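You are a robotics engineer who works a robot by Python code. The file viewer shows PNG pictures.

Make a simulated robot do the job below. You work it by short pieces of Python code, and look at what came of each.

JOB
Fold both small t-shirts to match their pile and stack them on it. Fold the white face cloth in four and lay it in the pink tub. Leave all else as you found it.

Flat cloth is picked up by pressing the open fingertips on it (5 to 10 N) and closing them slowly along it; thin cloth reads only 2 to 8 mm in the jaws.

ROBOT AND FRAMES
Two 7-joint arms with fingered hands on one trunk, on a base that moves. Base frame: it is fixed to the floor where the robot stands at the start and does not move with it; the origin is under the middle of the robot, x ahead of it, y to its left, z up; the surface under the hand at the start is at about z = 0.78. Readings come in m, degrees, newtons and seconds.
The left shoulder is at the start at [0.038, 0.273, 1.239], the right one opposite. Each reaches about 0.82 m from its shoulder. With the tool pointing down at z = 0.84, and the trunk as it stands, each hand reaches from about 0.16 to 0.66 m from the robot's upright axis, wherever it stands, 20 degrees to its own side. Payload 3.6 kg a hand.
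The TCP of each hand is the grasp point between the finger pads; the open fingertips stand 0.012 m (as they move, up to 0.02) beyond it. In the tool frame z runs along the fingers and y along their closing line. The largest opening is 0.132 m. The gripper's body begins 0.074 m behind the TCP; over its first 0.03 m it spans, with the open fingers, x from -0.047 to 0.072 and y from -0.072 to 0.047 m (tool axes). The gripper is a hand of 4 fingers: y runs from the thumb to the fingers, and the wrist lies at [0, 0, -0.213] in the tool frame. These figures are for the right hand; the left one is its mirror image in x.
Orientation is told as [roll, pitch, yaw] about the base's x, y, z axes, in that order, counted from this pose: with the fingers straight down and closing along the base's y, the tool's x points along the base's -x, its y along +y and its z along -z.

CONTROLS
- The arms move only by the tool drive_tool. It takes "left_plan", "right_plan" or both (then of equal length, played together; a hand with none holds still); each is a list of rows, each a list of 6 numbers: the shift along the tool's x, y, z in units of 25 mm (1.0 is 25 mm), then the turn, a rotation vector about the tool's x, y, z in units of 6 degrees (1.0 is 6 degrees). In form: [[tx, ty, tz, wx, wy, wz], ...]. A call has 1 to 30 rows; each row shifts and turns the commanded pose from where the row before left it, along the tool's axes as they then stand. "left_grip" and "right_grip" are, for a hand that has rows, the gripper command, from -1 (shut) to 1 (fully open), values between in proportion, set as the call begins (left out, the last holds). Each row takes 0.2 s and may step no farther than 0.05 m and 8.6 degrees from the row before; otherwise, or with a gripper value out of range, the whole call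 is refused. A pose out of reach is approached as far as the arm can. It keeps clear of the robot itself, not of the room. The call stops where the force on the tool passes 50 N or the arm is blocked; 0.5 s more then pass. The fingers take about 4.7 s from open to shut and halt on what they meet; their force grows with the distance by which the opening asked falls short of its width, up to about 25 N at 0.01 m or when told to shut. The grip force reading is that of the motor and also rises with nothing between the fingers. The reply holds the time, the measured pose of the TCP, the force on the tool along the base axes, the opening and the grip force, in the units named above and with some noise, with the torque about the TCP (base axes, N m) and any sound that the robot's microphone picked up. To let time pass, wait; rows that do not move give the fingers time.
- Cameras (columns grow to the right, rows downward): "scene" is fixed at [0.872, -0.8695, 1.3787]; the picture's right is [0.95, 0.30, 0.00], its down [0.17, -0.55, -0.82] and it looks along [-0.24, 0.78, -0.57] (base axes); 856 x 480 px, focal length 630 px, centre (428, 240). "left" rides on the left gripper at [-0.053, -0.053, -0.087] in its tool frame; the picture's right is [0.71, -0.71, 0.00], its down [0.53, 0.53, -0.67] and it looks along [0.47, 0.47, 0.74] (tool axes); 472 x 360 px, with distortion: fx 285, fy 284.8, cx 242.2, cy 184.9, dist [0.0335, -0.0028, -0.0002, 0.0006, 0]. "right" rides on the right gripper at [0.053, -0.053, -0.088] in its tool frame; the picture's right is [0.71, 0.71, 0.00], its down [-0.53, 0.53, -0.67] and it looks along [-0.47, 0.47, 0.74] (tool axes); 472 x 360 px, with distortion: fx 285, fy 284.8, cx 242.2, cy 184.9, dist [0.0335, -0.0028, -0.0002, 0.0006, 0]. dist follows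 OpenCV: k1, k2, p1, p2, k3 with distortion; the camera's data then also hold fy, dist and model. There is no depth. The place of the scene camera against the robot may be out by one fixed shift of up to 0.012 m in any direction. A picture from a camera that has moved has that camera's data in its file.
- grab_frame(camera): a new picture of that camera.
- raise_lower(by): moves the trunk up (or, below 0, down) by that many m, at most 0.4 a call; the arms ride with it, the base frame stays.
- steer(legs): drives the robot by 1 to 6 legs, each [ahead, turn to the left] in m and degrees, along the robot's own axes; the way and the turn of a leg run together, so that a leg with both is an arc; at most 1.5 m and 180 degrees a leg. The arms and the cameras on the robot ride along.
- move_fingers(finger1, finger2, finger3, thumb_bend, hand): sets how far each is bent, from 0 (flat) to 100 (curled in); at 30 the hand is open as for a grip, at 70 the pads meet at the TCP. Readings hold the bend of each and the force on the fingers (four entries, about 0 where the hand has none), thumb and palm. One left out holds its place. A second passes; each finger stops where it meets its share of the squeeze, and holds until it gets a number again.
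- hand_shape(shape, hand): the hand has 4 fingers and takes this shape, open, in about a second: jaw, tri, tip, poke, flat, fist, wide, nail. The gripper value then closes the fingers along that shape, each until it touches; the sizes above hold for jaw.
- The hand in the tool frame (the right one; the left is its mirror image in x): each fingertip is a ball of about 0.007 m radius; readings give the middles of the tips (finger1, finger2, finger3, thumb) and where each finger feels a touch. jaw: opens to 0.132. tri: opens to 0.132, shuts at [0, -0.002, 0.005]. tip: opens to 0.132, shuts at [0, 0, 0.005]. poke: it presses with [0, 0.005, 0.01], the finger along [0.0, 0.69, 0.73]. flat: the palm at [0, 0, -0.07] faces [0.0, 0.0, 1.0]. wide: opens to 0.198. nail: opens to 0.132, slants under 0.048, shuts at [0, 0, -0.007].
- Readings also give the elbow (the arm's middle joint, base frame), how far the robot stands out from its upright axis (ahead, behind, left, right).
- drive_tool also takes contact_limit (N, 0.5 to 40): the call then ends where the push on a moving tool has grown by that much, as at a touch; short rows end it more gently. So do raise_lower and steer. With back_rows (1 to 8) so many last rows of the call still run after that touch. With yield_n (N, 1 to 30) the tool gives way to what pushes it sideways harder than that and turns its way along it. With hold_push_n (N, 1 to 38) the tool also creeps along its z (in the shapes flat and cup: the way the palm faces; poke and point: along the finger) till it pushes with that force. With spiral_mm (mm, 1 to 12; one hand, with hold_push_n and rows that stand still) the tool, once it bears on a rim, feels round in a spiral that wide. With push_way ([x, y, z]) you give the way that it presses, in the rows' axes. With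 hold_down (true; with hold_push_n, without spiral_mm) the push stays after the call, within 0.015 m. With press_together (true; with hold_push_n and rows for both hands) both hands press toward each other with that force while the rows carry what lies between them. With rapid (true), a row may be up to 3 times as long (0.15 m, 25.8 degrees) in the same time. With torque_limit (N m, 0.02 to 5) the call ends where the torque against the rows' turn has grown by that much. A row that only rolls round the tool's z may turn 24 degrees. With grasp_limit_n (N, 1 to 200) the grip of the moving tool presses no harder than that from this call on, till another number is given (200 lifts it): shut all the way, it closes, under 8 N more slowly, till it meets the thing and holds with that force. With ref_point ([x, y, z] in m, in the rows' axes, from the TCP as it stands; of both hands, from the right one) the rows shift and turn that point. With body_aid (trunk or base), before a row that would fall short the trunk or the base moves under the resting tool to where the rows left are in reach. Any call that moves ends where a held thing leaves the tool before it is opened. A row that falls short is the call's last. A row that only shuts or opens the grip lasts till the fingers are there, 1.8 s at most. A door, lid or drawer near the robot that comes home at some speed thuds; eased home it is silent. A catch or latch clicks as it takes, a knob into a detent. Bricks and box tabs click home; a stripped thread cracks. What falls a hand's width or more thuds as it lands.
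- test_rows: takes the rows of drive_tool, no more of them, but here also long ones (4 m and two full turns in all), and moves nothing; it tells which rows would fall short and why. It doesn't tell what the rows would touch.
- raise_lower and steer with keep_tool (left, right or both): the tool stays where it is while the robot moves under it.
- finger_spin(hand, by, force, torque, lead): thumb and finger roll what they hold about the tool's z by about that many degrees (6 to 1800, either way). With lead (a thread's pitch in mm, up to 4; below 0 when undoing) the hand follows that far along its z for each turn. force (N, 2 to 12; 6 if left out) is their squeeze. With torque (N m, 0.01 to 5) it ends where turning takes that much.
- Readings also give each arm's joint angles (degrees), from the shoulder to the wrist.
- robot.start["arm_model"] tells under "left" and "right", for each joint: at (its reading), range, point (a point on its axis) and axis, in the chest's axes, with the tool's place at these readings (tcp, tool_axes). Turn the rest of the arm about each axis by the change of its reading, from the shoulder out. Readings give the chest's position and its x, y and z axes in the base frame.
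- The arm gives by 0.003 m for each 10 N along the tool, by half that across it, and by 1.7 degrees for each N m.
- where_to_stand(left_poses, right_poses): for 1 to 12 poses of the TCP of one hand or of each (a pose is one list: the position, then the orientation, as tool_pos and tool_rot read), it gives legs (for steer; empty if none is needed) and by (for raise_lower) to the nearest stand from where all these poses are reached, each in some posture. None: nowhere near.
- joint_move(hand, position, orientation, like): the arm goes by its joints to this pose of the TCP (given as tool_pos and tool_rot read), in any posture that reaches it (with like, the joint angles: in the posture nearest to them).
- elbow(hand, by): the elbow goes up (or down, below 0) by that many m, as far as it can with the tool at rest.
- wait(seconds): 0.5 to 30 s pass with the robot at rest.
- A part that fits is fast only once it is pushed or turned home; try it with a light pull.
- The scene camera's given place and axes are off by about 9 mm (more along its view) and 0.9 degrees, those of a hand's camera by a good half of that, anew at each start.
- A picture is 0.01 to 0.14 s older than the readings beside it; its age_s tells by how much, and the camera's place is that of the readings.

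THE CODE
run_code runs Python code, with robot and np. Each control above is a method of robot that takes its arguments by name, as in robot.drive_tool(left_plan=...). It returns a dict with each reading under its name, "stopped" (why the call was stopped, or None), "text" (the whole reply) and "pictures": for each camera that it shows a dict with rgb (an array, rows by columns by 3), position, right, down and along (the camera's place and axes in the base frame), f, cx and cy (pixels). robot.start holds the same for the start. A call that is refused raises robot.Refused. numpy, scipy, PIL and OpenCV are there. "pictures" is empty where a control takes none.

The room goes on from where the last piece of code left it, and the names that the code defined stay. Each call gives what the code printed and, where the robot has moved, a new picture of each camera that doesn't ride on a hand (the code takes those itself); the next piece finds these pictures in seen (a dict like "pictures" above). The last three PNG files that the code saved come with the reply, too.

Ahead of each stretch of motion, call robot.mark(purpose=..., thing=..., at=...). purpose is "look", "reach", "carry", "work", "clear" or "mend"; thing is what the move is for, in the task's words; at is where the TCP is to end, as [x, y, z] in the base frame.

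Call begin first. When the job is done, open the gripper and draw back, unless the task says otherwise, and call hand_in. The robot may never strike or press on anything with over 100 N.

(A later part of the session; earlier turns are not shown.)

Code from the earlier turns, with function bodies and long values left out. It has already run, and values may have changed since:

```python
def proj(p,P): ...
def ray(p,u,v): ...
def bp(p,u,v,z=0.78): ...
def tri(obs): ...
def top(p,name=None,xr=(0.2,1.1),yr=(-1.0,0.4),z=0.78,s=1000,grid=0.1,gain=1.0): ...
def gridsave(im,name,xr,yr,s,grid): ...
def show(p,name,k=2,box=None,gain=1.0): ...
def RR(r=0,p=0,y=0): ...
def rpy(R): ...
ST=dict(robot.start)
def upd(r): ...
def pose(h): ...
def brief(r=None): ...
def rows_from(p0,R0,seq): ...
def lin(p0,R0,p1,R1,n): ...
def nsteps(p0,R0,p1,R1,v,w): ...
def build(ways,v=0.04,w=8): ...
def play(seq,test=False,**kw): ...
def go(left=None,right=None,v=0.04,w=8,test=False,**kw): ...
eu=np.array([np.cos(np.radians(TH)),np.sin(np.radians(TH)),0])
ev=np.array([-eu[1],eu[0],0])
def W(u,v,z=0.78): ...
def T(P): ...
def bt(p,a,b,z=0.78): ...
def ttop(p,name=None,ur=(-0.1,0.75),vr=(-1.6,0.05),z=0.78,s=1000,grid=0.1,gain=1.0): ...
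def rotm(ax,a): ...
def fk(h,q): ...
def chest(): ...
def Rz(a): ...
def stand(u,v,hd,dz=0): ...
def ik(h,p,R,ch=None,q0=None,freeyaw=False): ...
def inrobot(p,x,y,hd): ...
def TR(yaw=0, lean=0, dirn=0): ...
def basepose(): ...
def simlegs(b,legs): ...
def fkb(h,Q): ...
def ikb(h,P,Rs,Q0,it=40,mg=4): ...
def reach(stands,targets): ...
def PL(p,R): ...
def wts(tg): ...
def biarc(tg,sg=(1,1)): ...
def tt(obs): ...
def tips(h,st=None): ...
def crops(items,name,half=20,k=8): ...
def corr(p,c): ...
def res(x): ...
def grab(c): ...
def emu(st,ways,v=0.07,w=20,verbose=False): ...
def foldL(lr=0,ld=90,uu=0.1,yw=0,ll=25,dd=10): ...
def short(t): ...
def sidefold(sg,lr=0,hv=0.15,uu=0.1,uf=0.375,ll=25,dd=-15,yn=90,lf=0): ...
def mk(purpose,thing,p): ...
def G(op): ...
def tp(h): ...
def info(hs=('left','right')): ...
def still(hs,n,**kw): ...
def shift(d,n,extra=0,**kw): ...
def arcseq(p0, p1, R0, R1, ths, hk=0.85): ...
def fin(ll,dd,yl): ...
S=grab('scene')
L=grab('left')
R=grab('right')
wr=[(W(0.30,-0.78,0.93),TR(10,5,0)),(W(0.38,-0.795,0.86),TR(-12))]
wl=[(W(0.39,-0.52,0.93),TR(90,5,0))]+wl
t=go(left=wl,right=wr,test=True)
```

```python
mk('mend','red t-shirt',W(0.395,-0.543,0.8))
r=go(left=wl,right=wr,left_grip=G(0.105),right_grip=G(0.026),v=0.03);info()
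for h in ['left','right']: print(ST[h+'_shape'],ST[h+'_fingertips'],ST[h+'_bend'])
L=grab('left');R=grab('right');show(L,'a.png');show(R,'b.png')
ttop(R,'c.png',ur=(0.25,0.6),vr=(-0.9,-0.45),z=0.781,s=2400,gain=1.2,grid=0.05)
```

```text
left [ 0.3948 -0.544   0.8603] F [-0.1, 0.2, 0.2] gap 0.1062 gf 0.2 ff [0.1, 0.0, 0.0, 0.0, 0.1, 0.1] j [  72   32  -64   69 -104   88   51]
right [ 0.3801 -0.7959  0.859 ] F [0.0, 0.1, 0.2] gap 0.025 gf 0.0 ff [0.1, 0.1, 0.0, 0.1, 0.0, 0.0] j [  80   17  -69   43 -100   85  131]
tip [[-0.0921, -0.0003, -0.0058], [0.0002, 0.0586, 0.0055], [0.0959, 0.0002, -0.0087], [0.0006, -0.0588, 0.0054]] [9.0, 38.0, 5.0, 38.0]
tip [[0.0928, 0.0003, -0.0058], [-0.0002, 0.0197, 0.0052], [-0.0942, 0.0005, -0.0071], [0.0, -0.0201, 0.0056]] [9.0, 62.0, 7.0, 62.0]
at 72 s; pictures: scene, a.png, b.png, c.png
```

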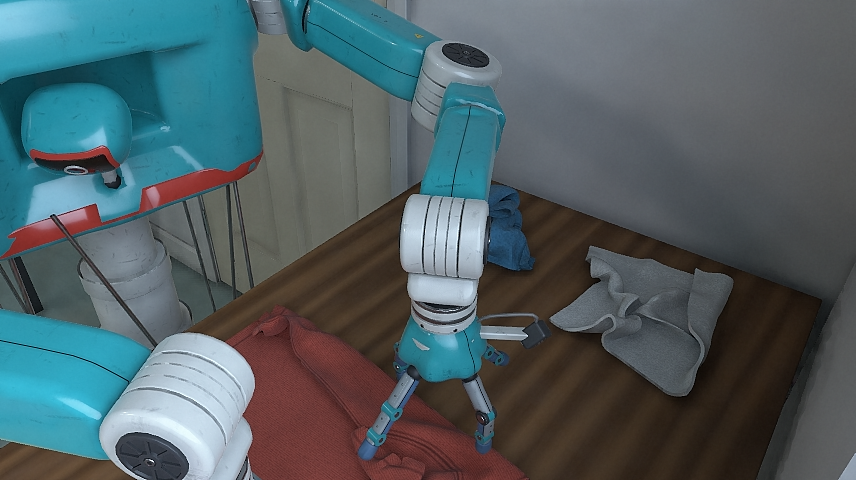

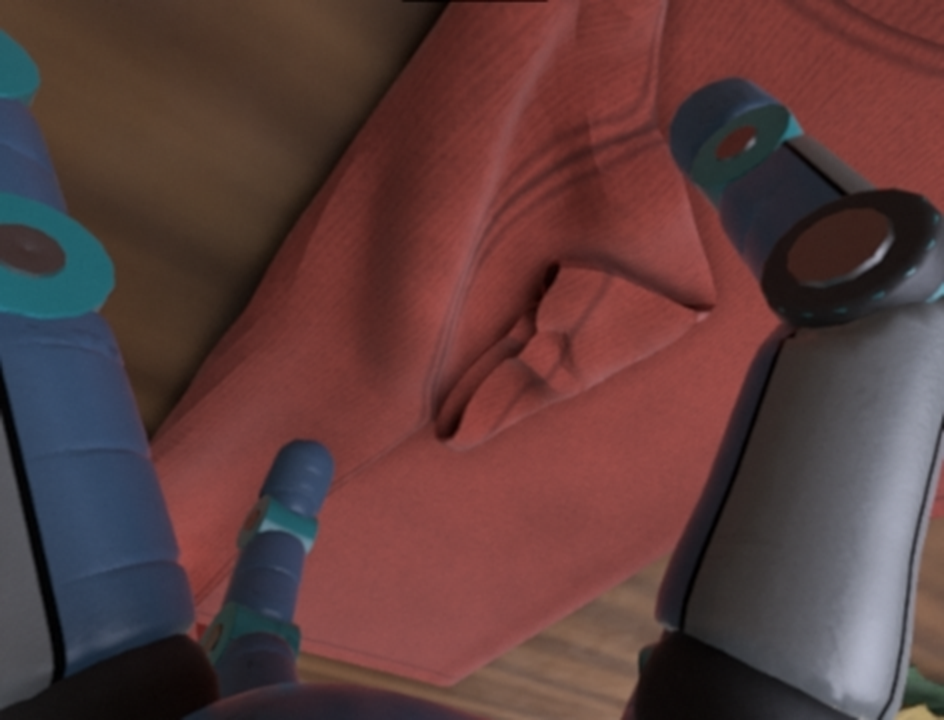

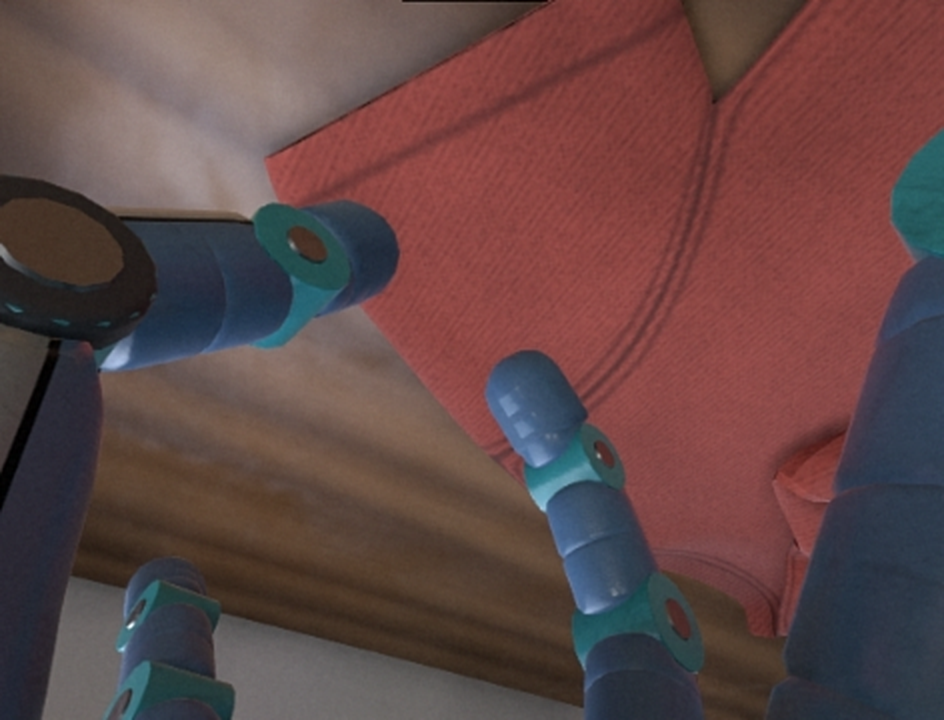

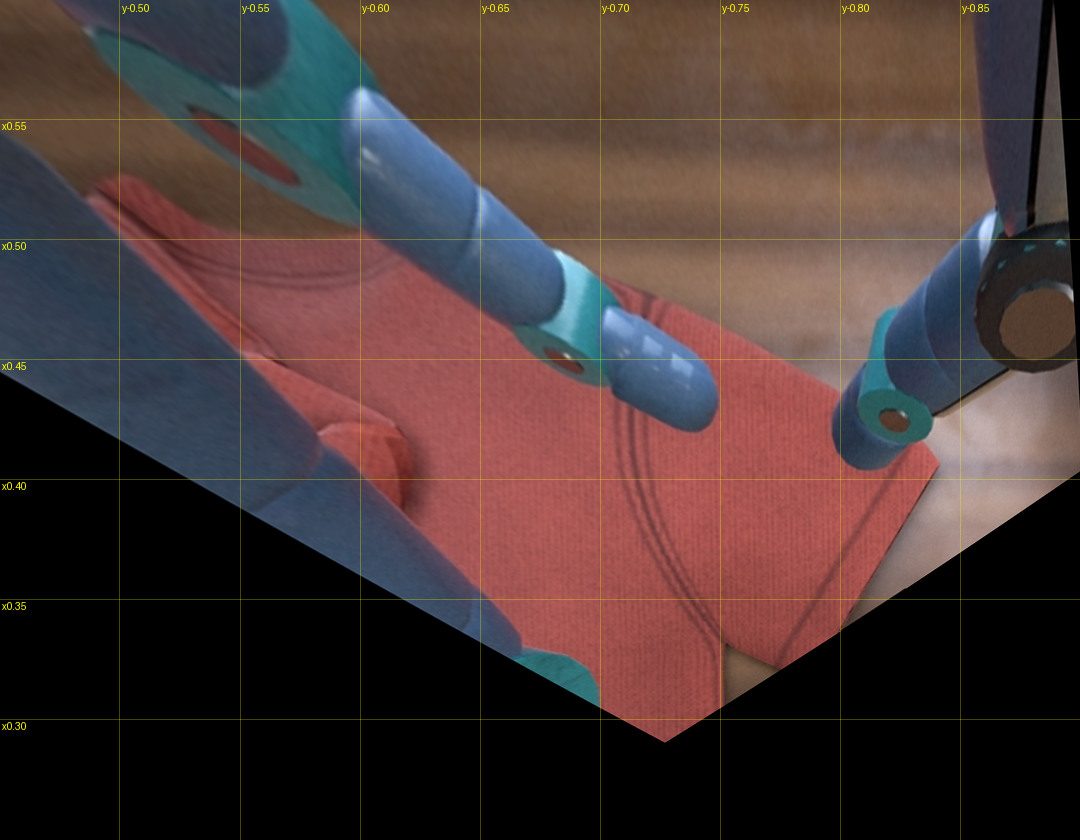

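```python
r=go(left=[(W(0.395,-0.543,0.815),None)],right=[(W(0.382,-0.796,0.800),None)],v=0.02)
r=still(['right'],6,hold_push_n=6,hold_down=True);info()
r=still(['left'],6,hold_push_n=2);info()
L=grab('left');show(L,'a.png')
```

```text
left [ 0.395  -0.5425  0.8147] F [0.0, 0.3, 0.2] gap 0.1062 gf 0.0 ff [0.0, 0.0, 0.0, 0.1, 0.1, 0.0] j [  69   29  -66   65 -106   84   49]
right [ 0.3819 -0.7962  0.7915] F [-0.3, 0.2, 5.0] gap 0.0259 gf 0.0 ff [0.0, 0.0, 0.0, 0.1, 0.0, 0.0] j [  77    9  -71   30 -102   77  124]
left [ 0.3951 -0.5422  0.8102] F [-0.2, 0.1, 0.1] gap 0.1062 gf 0.1 ff [0.1, 0.0, 0.0, 0.0, 0.1, 0.1] j [  69   29  -66   64 -106   83   49]
right [ 0.3821 -0.7963  0.7914] F [-0.4, 0.4, 5.7] gap 0.0259 gf 0.1 ff [0.0, 0.0, 0.0, 0.0, 0.0, 0.0] j [  77    9  -71   29 -102   77  124]
at 76 s; pictures: scene, a.png
```

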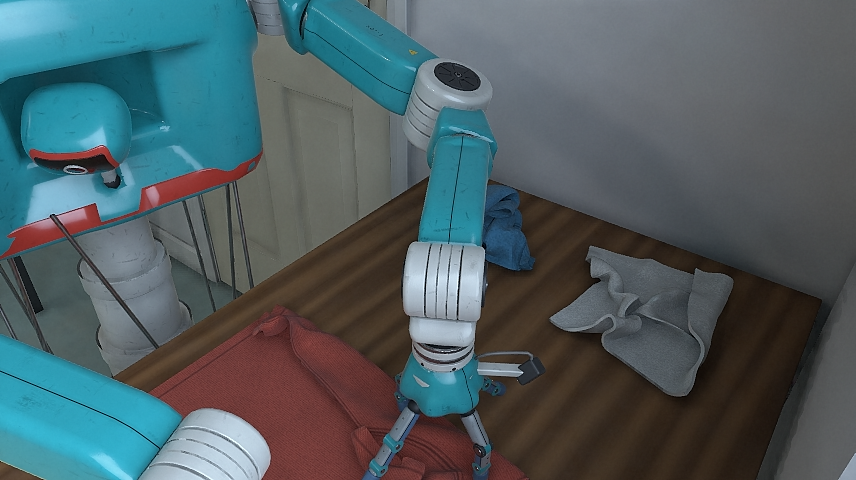

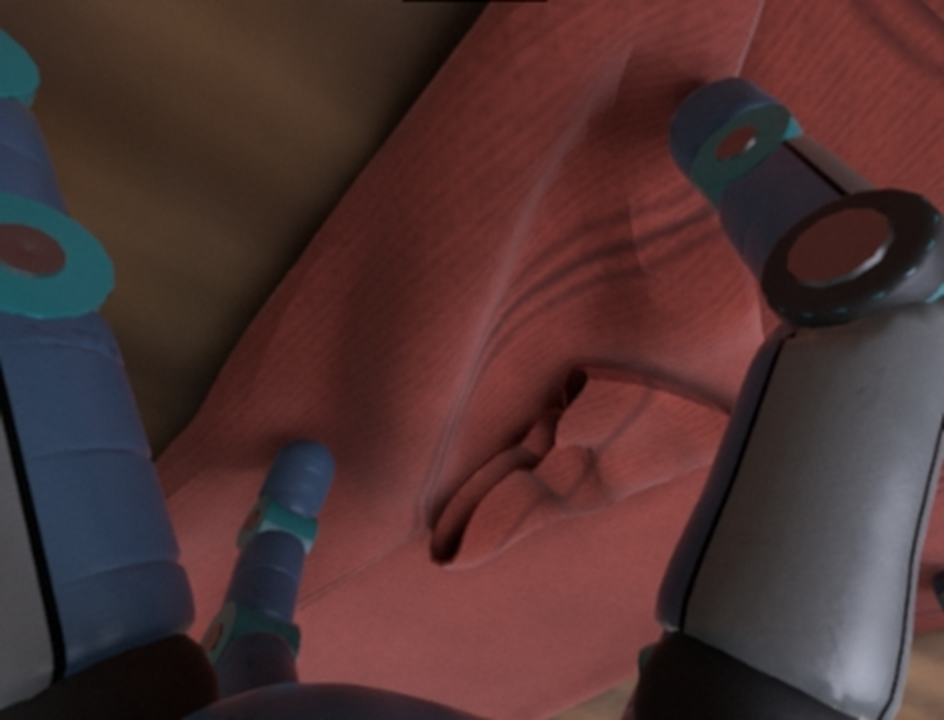

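```python
r=go(left=[(W(0.392,-0.539,0.799),None)],v=0.006,contact_limit=2);info(['left'])
r=still(['left'],5,hold_push_n=2.5);info(['left'])
L=grab('left');show(L,'a.png')
p,R_=pose('left')
r=go(left=[(p+0.03*ev,Rz(5)@R_)],v=0.006,hold_push_n=2.5);info()
L=grab('left');show(L,'b.png');R=grab('right');show(R,'c.png')
```

```text
left [ 0.3917 -0.5392  0.7988] F [0.4, -0.6, 1.0] gap 0.1062 gf 0.1 ff [0.0, 0.0, 0.1, 0.1, 0.0, 0.1] j [  68   29  -67   64 -107   82   49]
left [ 0.3916 -0.5394  0.7974] F [0.1, -1.2, 3.4] gap 0.1046 gf 0.1 ff [0.0, 0.0, 0.0, 0.0, 0.1, 0.1] j [  68   29  -67   64 -107   82   49]
left [ 0.3917 -0.5103  0.7971] F [-0.6, -1.8, 2.6] gap 0.104 gf 0.1 ff [0.0, 0.1, 0.0, 0.0, 0.0, 0.0] j [  66   33  -66   69 -107   82   53]
right [ 0.3822 -0.7959  0.7916] F [-0.2, 0.7, 5.7] gap 0.0259 gf 0.1 ff [0.1, 0.1, 0.0, 0.0, 0.1, 0.0] j [  77    9  -71   29 -102   77  124]
at 80 s; pictures: scene, a.png, b.png, c.png
```

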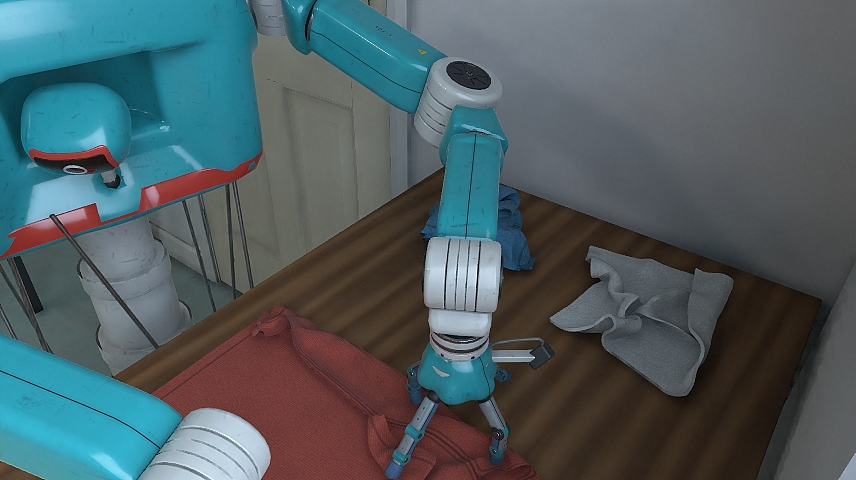

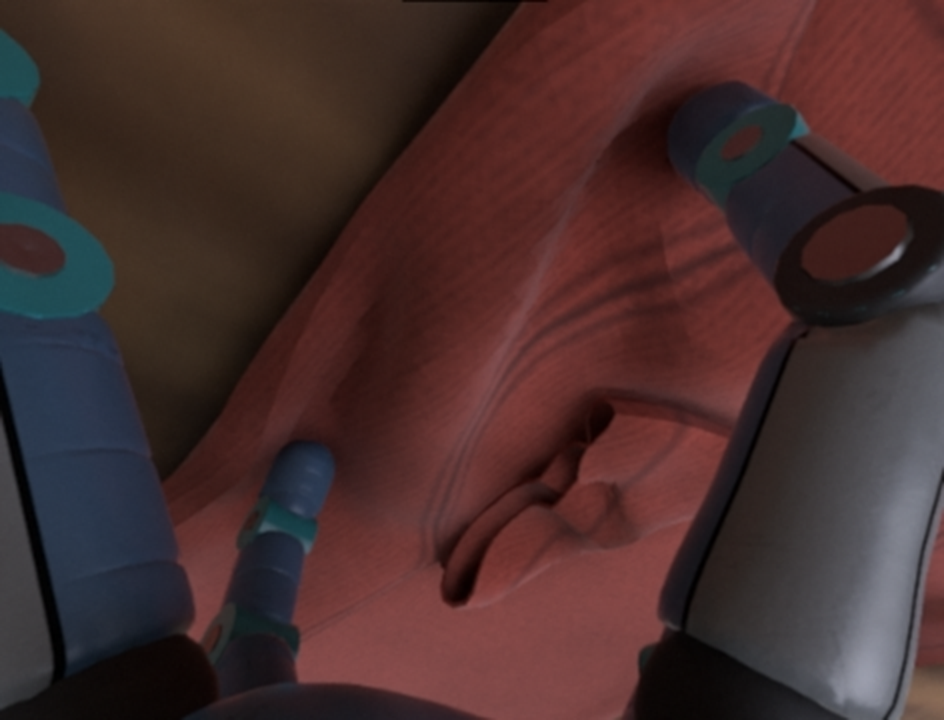

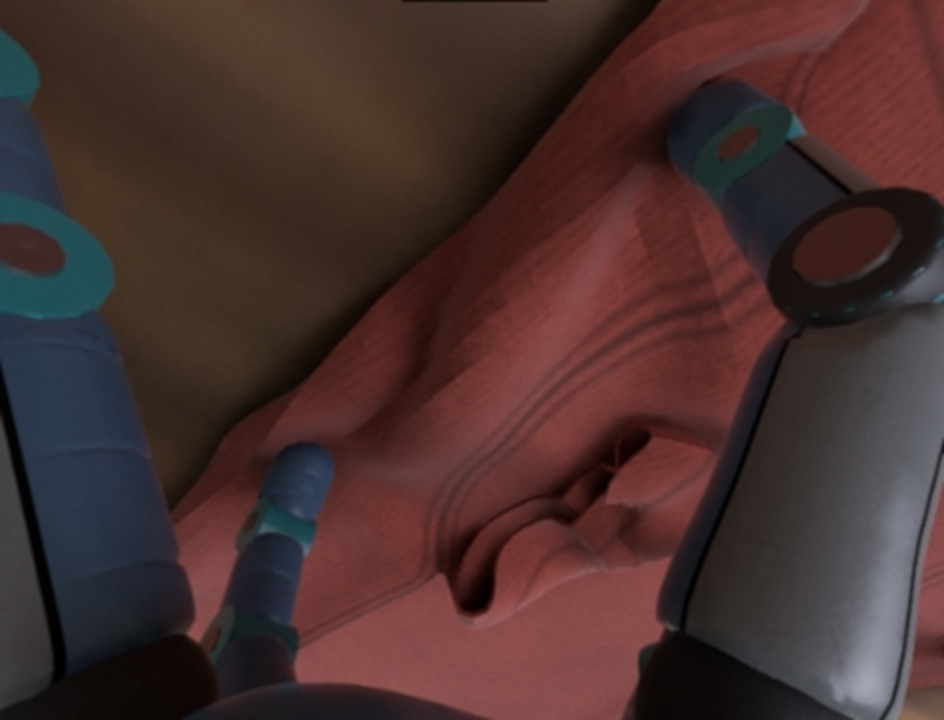

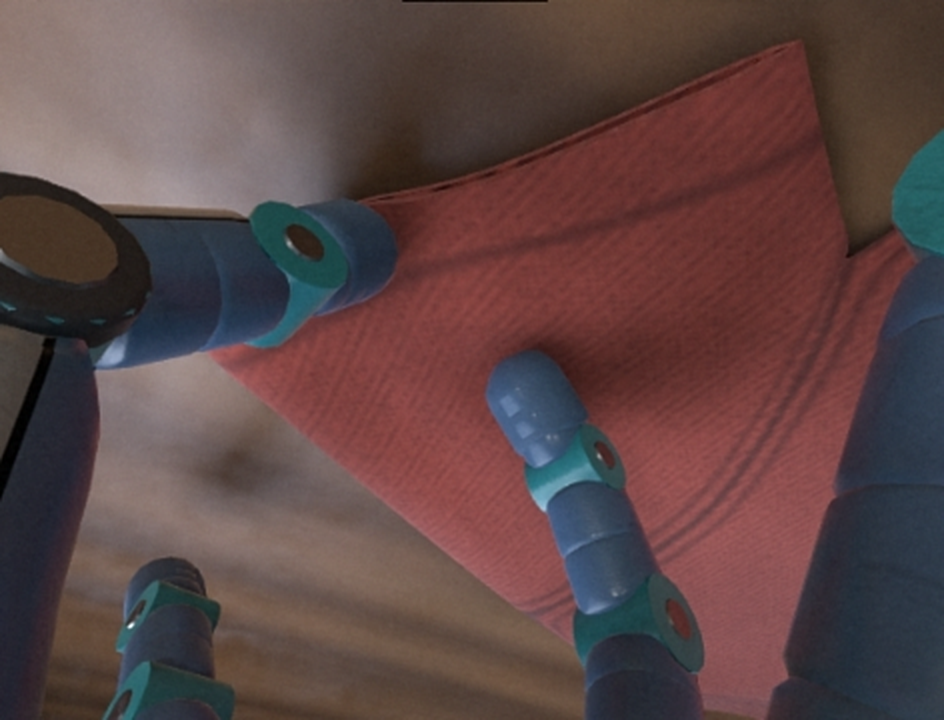

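```python
p,R_=pose('left')
r=go(left=[(p+0.022*ev,Rz(8)@R_)],v=0.006,hold_push_n=2.5);info()
L=grab('left');show(L,'b.png')
r=go(left=[(W(0.392,-0.488,0.83),None),(W(0.36,-0.44,0.97),TR(110))],v=[0.015,0.035]);info()
L=grab('left');ttop(L,'c.png',ur=(0,0.6),vr=(-0.9,-0.35),z=0.786,s=1800,gain=1.2,grid=0.05)
S=grab('scene');ttop(S,'a.png',ur=(0,0.6),vr=(-0.9,-0.35),z=0.788,s=1800,gain=1.4,grid=0.05)
```

```text
left [ 0.3915 -0.4872  0.7974] F [-0.6, -0.8, 3.5] gap 0.0966 gf 0.1 ff [0.1, 0.0, 0.0, 0.1, 0.1, 0.0] j [  64   37  -65   72 -107   82   60]
right [ 0.3823 -0.7963  0.7894] F [0.5, 0.7, 2.7] gap 0.0246 gf 1.6 ff [0.1, 0.0, 0.0, 0.0, 0.1, 0.0] j [  77    9  -71   28 -102   77  123]
left [ 0.3595 -0.4408  0.9681] F [0.0, 0.3, 0.2] gap 0.1072 gf 0.2 ff [0.0, 0.0, 0.0, 0.0, 0.1, 0.0] j [ 72  54 -55  94 -95  99  85]
right [ 0.3823 -0.796   0.7903] F [1.1, 0.2, 6.5] gap 0.0227 gf 0.2 ff [0.0, 0.0, 0.0, 0.0, 0.1, 0.0] j [  77    9  -71   29 -102   77  124]
at 85 s; pictures: scene, b.png, c.png, a.png
```

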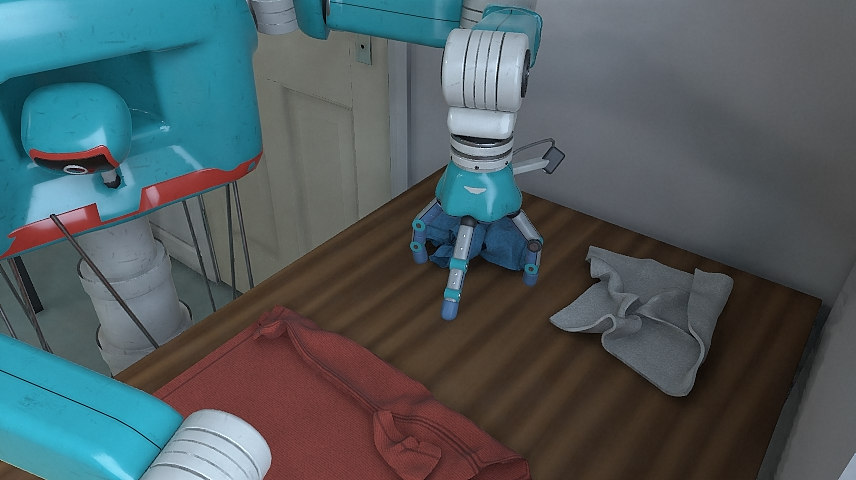

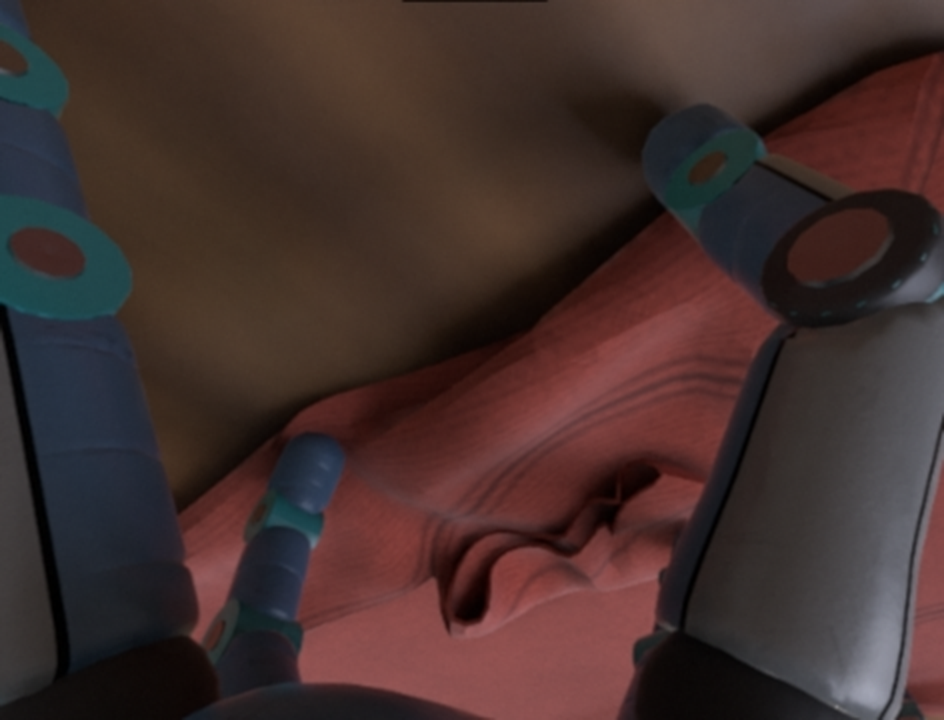

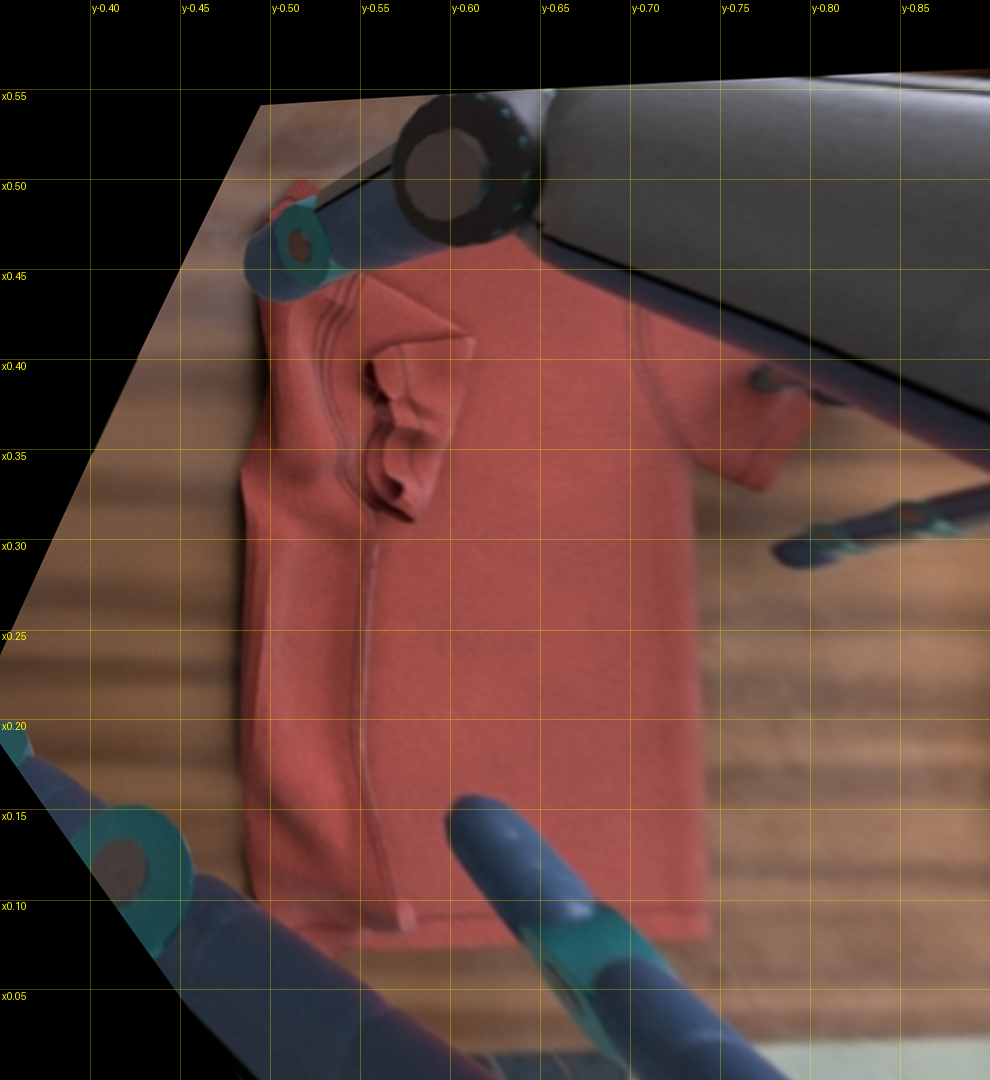

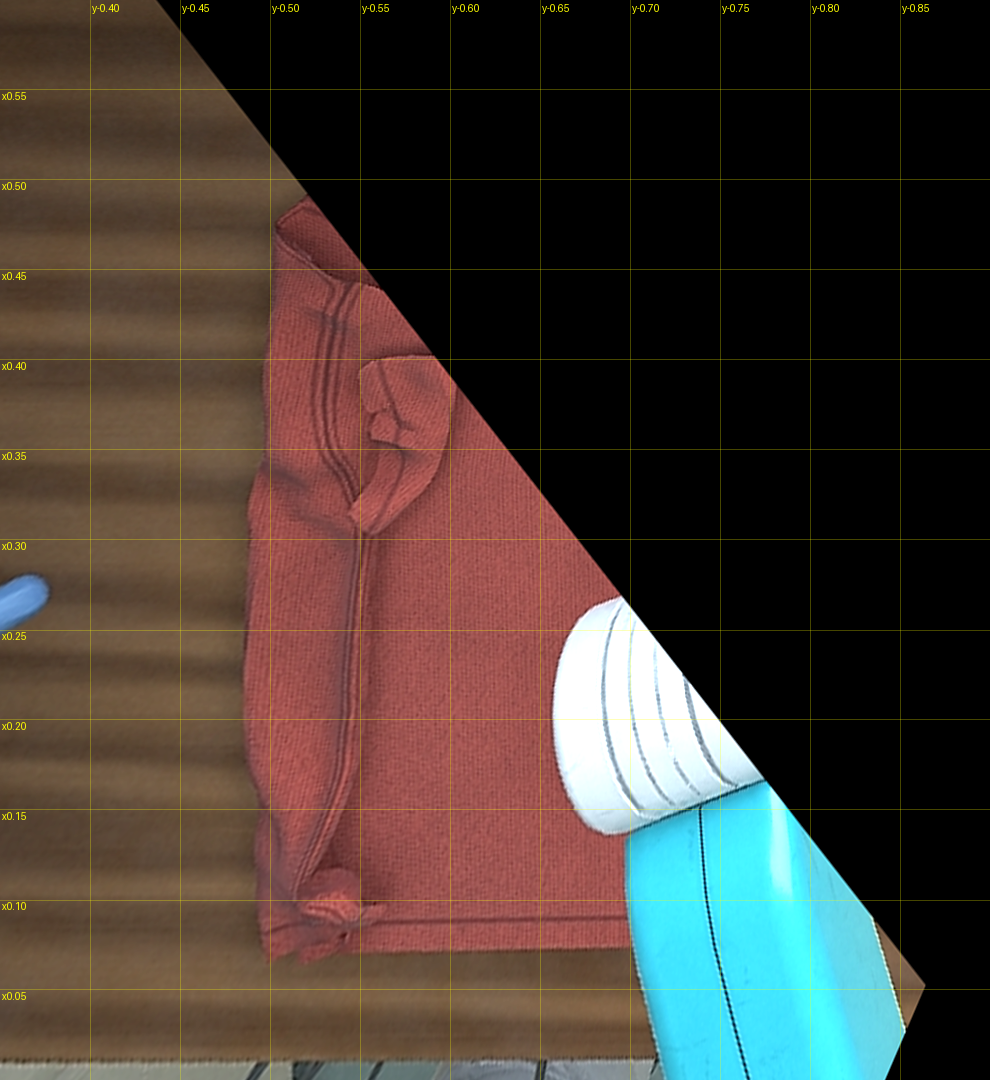

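```python
mk('mend','red t-shirt',W(0.119,-0.552,0.798))
wl=[(W(0.121,-0.552,0.86),TR(90))]
t=go(left=wl+[(W(0.119,-0.552,0.798),None),(W(0.105,-0.552,0.798),None)],test=True)
if 'every row' in t['text']:
    r=go(left=wl,left_grip=G(0.048));info()
L=grab('left');show(L,'b.png');ttop(L,'c.png',ur=(0,0.3),vr=(-0.8,-0.45),z=0.786,s=3000,gain=1.2,grid=0.05)
```

```text
every row is in reach
left fingertips at the last pose, as now bent (base frame): [[0.516, -0.261, 0.803], [0.428, -0.326, 0.793], [0.451, -0.437, 0.807], [0.54, -0.367, 0.793]]
left [ 0.121  -0.5519  0.8606] F [0.2, -0.1, 0.1] gap 0.0467 gf 0.2 ff [0.1, 0.0, 0.0, 0.0, 0.1, 0.1] j [  64   33  -70  128 -110   98  114]
right [ 0.3825 -0.796   0.7903] F [-0.4, 0.9, 6.7] gap 0.023 gf 0.1 ff [0.1, 0.1, 0.0, 0.1, 0.1, 0.0] j [  77    9  -71   28 -102   77  124]
at 87 s; pictures: scene, b.png, c.png
```

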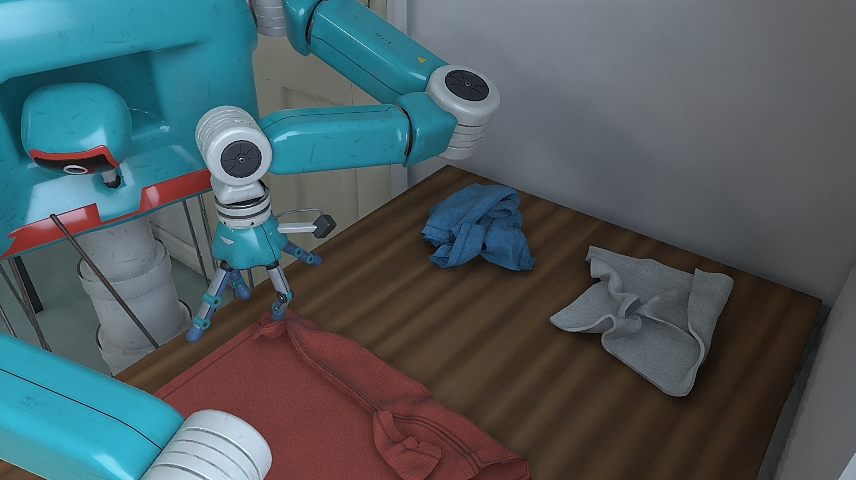

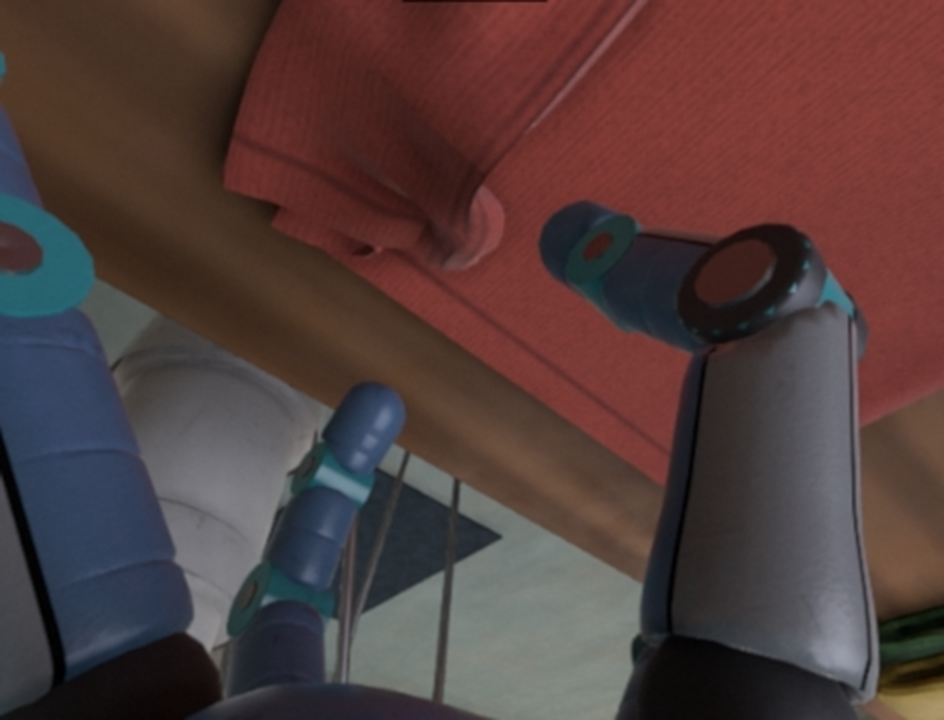

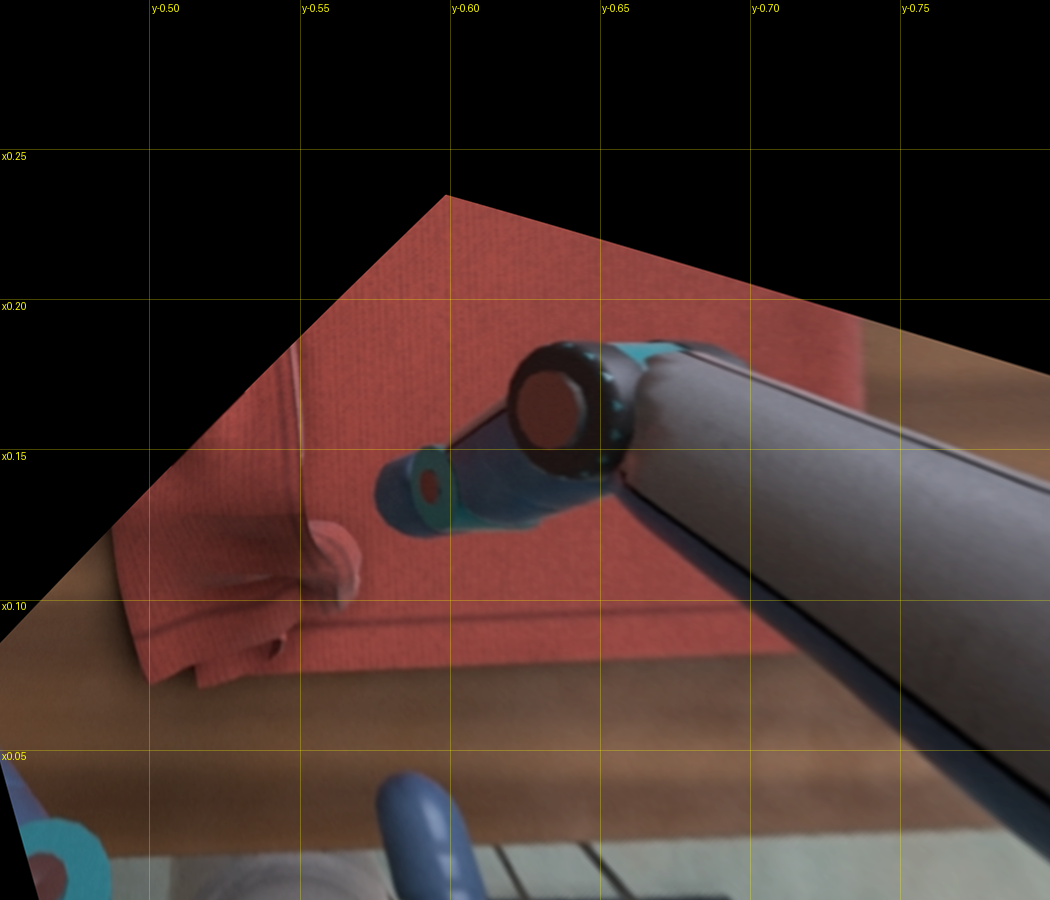

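```python
r=go(left=[(W(0.127,-0.542,0.812),TR(96)),(W(0.127,-0.542,0.798),None)],v=[0.02,0.007]);info(['left'])
r=still(['left'],4,hold_push_n=3);info(['left'])
r=shift({'left':-0.012*eu-0.002*ev},4,extra=1,hold_push_n=3,left_grip=G(0.072));info(['left'])
L=grab('left');show(L,'a.png')
r=go(left=[(W(0.115,-0.544,0.83),None),(W(0.12,-0.60,0.87),TR(55))],v=[0.015,0.03]);info(['left'])
L=grab('left');show(L,'b.png')
S=grab('scene');show(S,'c.png',k=5,box=(150,220,400,400),gain=1.5)
```

```text
left [ 0.1265 -0.5418  0.7984] F [0.6, 0.3, 2.0] gap 0.0474 gf 0.1 ff [0.1, 0.0, 0.0, 0.0, 0.0, 0.2] j [  57   34  -75  123 -119   93  114]
left [ 0.1267 -0.5417  0.798 ] F [0.7, -0.3, 3.4] gap 0.0474 gf 0.1 ff [0.1, 0.1, 0.0, 0.1, 0.1, 0.0] j [  57   34  -75  123 -119   93  114]
left [ 0.1151 -0.5438  0.7966] F [0.9, -0.2, 1.6] gap 0.0579 gf 2.5 ff [0.0, 0.0, 0.1, 0.1, 0.0, 0.1] j [  56   33  -76  124 -120   94  116]
left [ 0.1206 -0.6     0.8694] F [0.5, 0.4, 0.1] gap 0.0714 gf 0.1 ff [0.0, 0.0, 0.1, 0.0, 0.0, 0.0] j [  70   26  -72  120 -107   95   81]
at 94 s; pictures: scene, a.png, b.png, c.png
```

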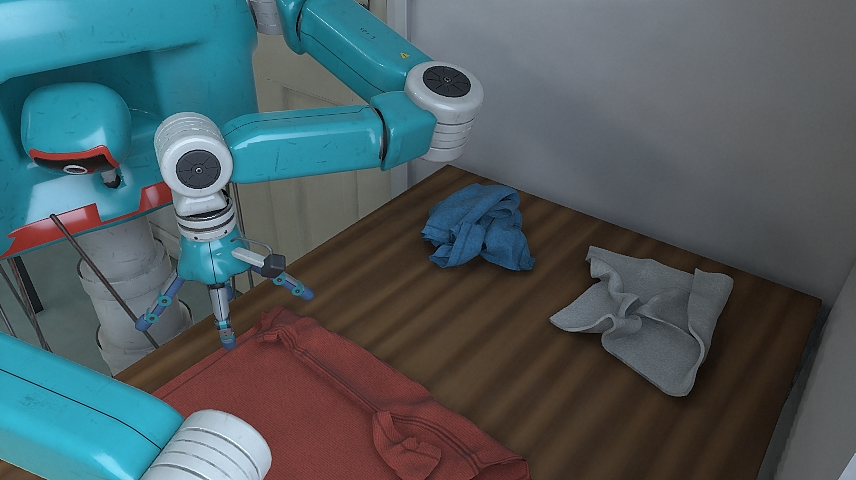

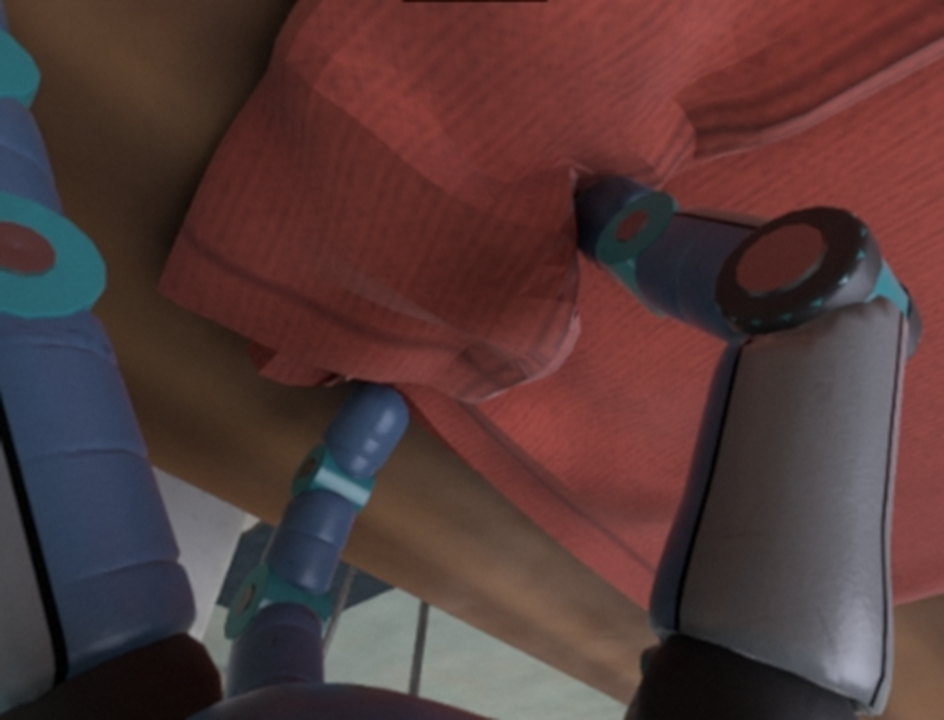

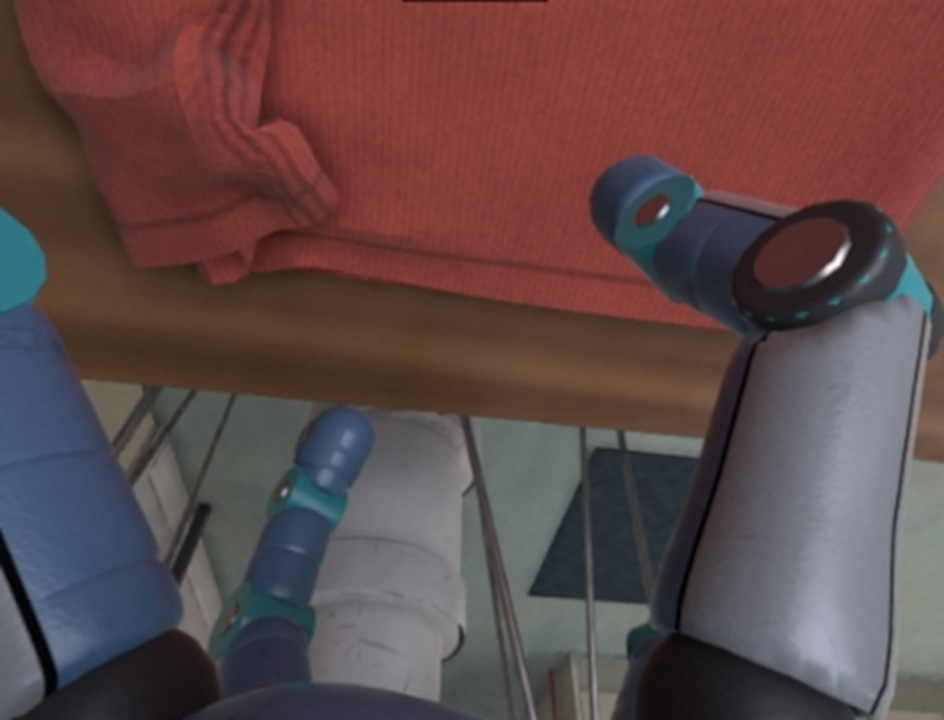

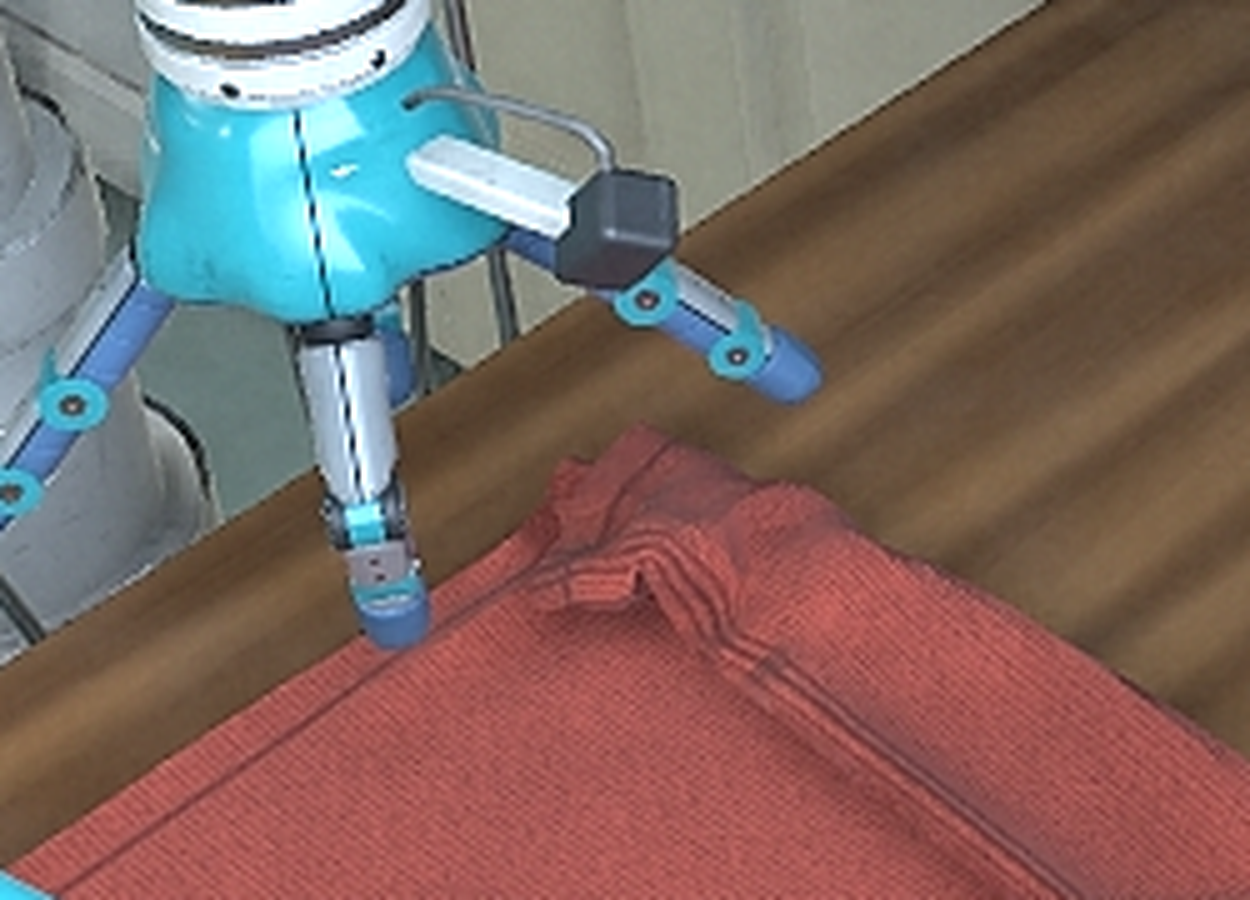

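```python
mk('reach','red t-shirt',W(0.097,-0.72,0.794))
wl=[(W(0.10,-0.715,0.845),TR(0))]
t=go(left=wl+[(W(0.097,-0.72,0.793),None)],test=True)
if 'every row' in t['text']:
    r=go(left=wl,left_grip=G(0.026));info()
L=grab('left');show(L,'b.png');ttop(L,'c.png',ur=(0,0.3),vr=(-0.8,-0.45),z=0.782,s=3000,gain=1.2,grid=0.05)
```

```text
every row is in reach
left fingertips at the last pose, as now bent (base frame): [[0.508, -0.535, 0.804], [0.433, -0.462, 0.788], [0.332, -0.47, 0.799], [0.403, -0.542, 0.788]]
left [ 0.0999 -0.715   0.8455] F [0.3, 0.2, -0.1] gap 0.0256 gf 0.0 ff [0.0, 0.0, 0.1, 0.0, 0.1, 0.1] j [  79    6  -79   96 -105   87   26]
right [ 0.3825 -0.7958  0.7904] F [0.0, 0.8, 6.6] gap 0.023 gf 0.5 ff [0.0, 0.0, 0.1, 0.0, 0.0, 0.0] j [  77    9  -71   28 -102   77  124]
at 96 s; pictures: scene, b.png, c.png
```

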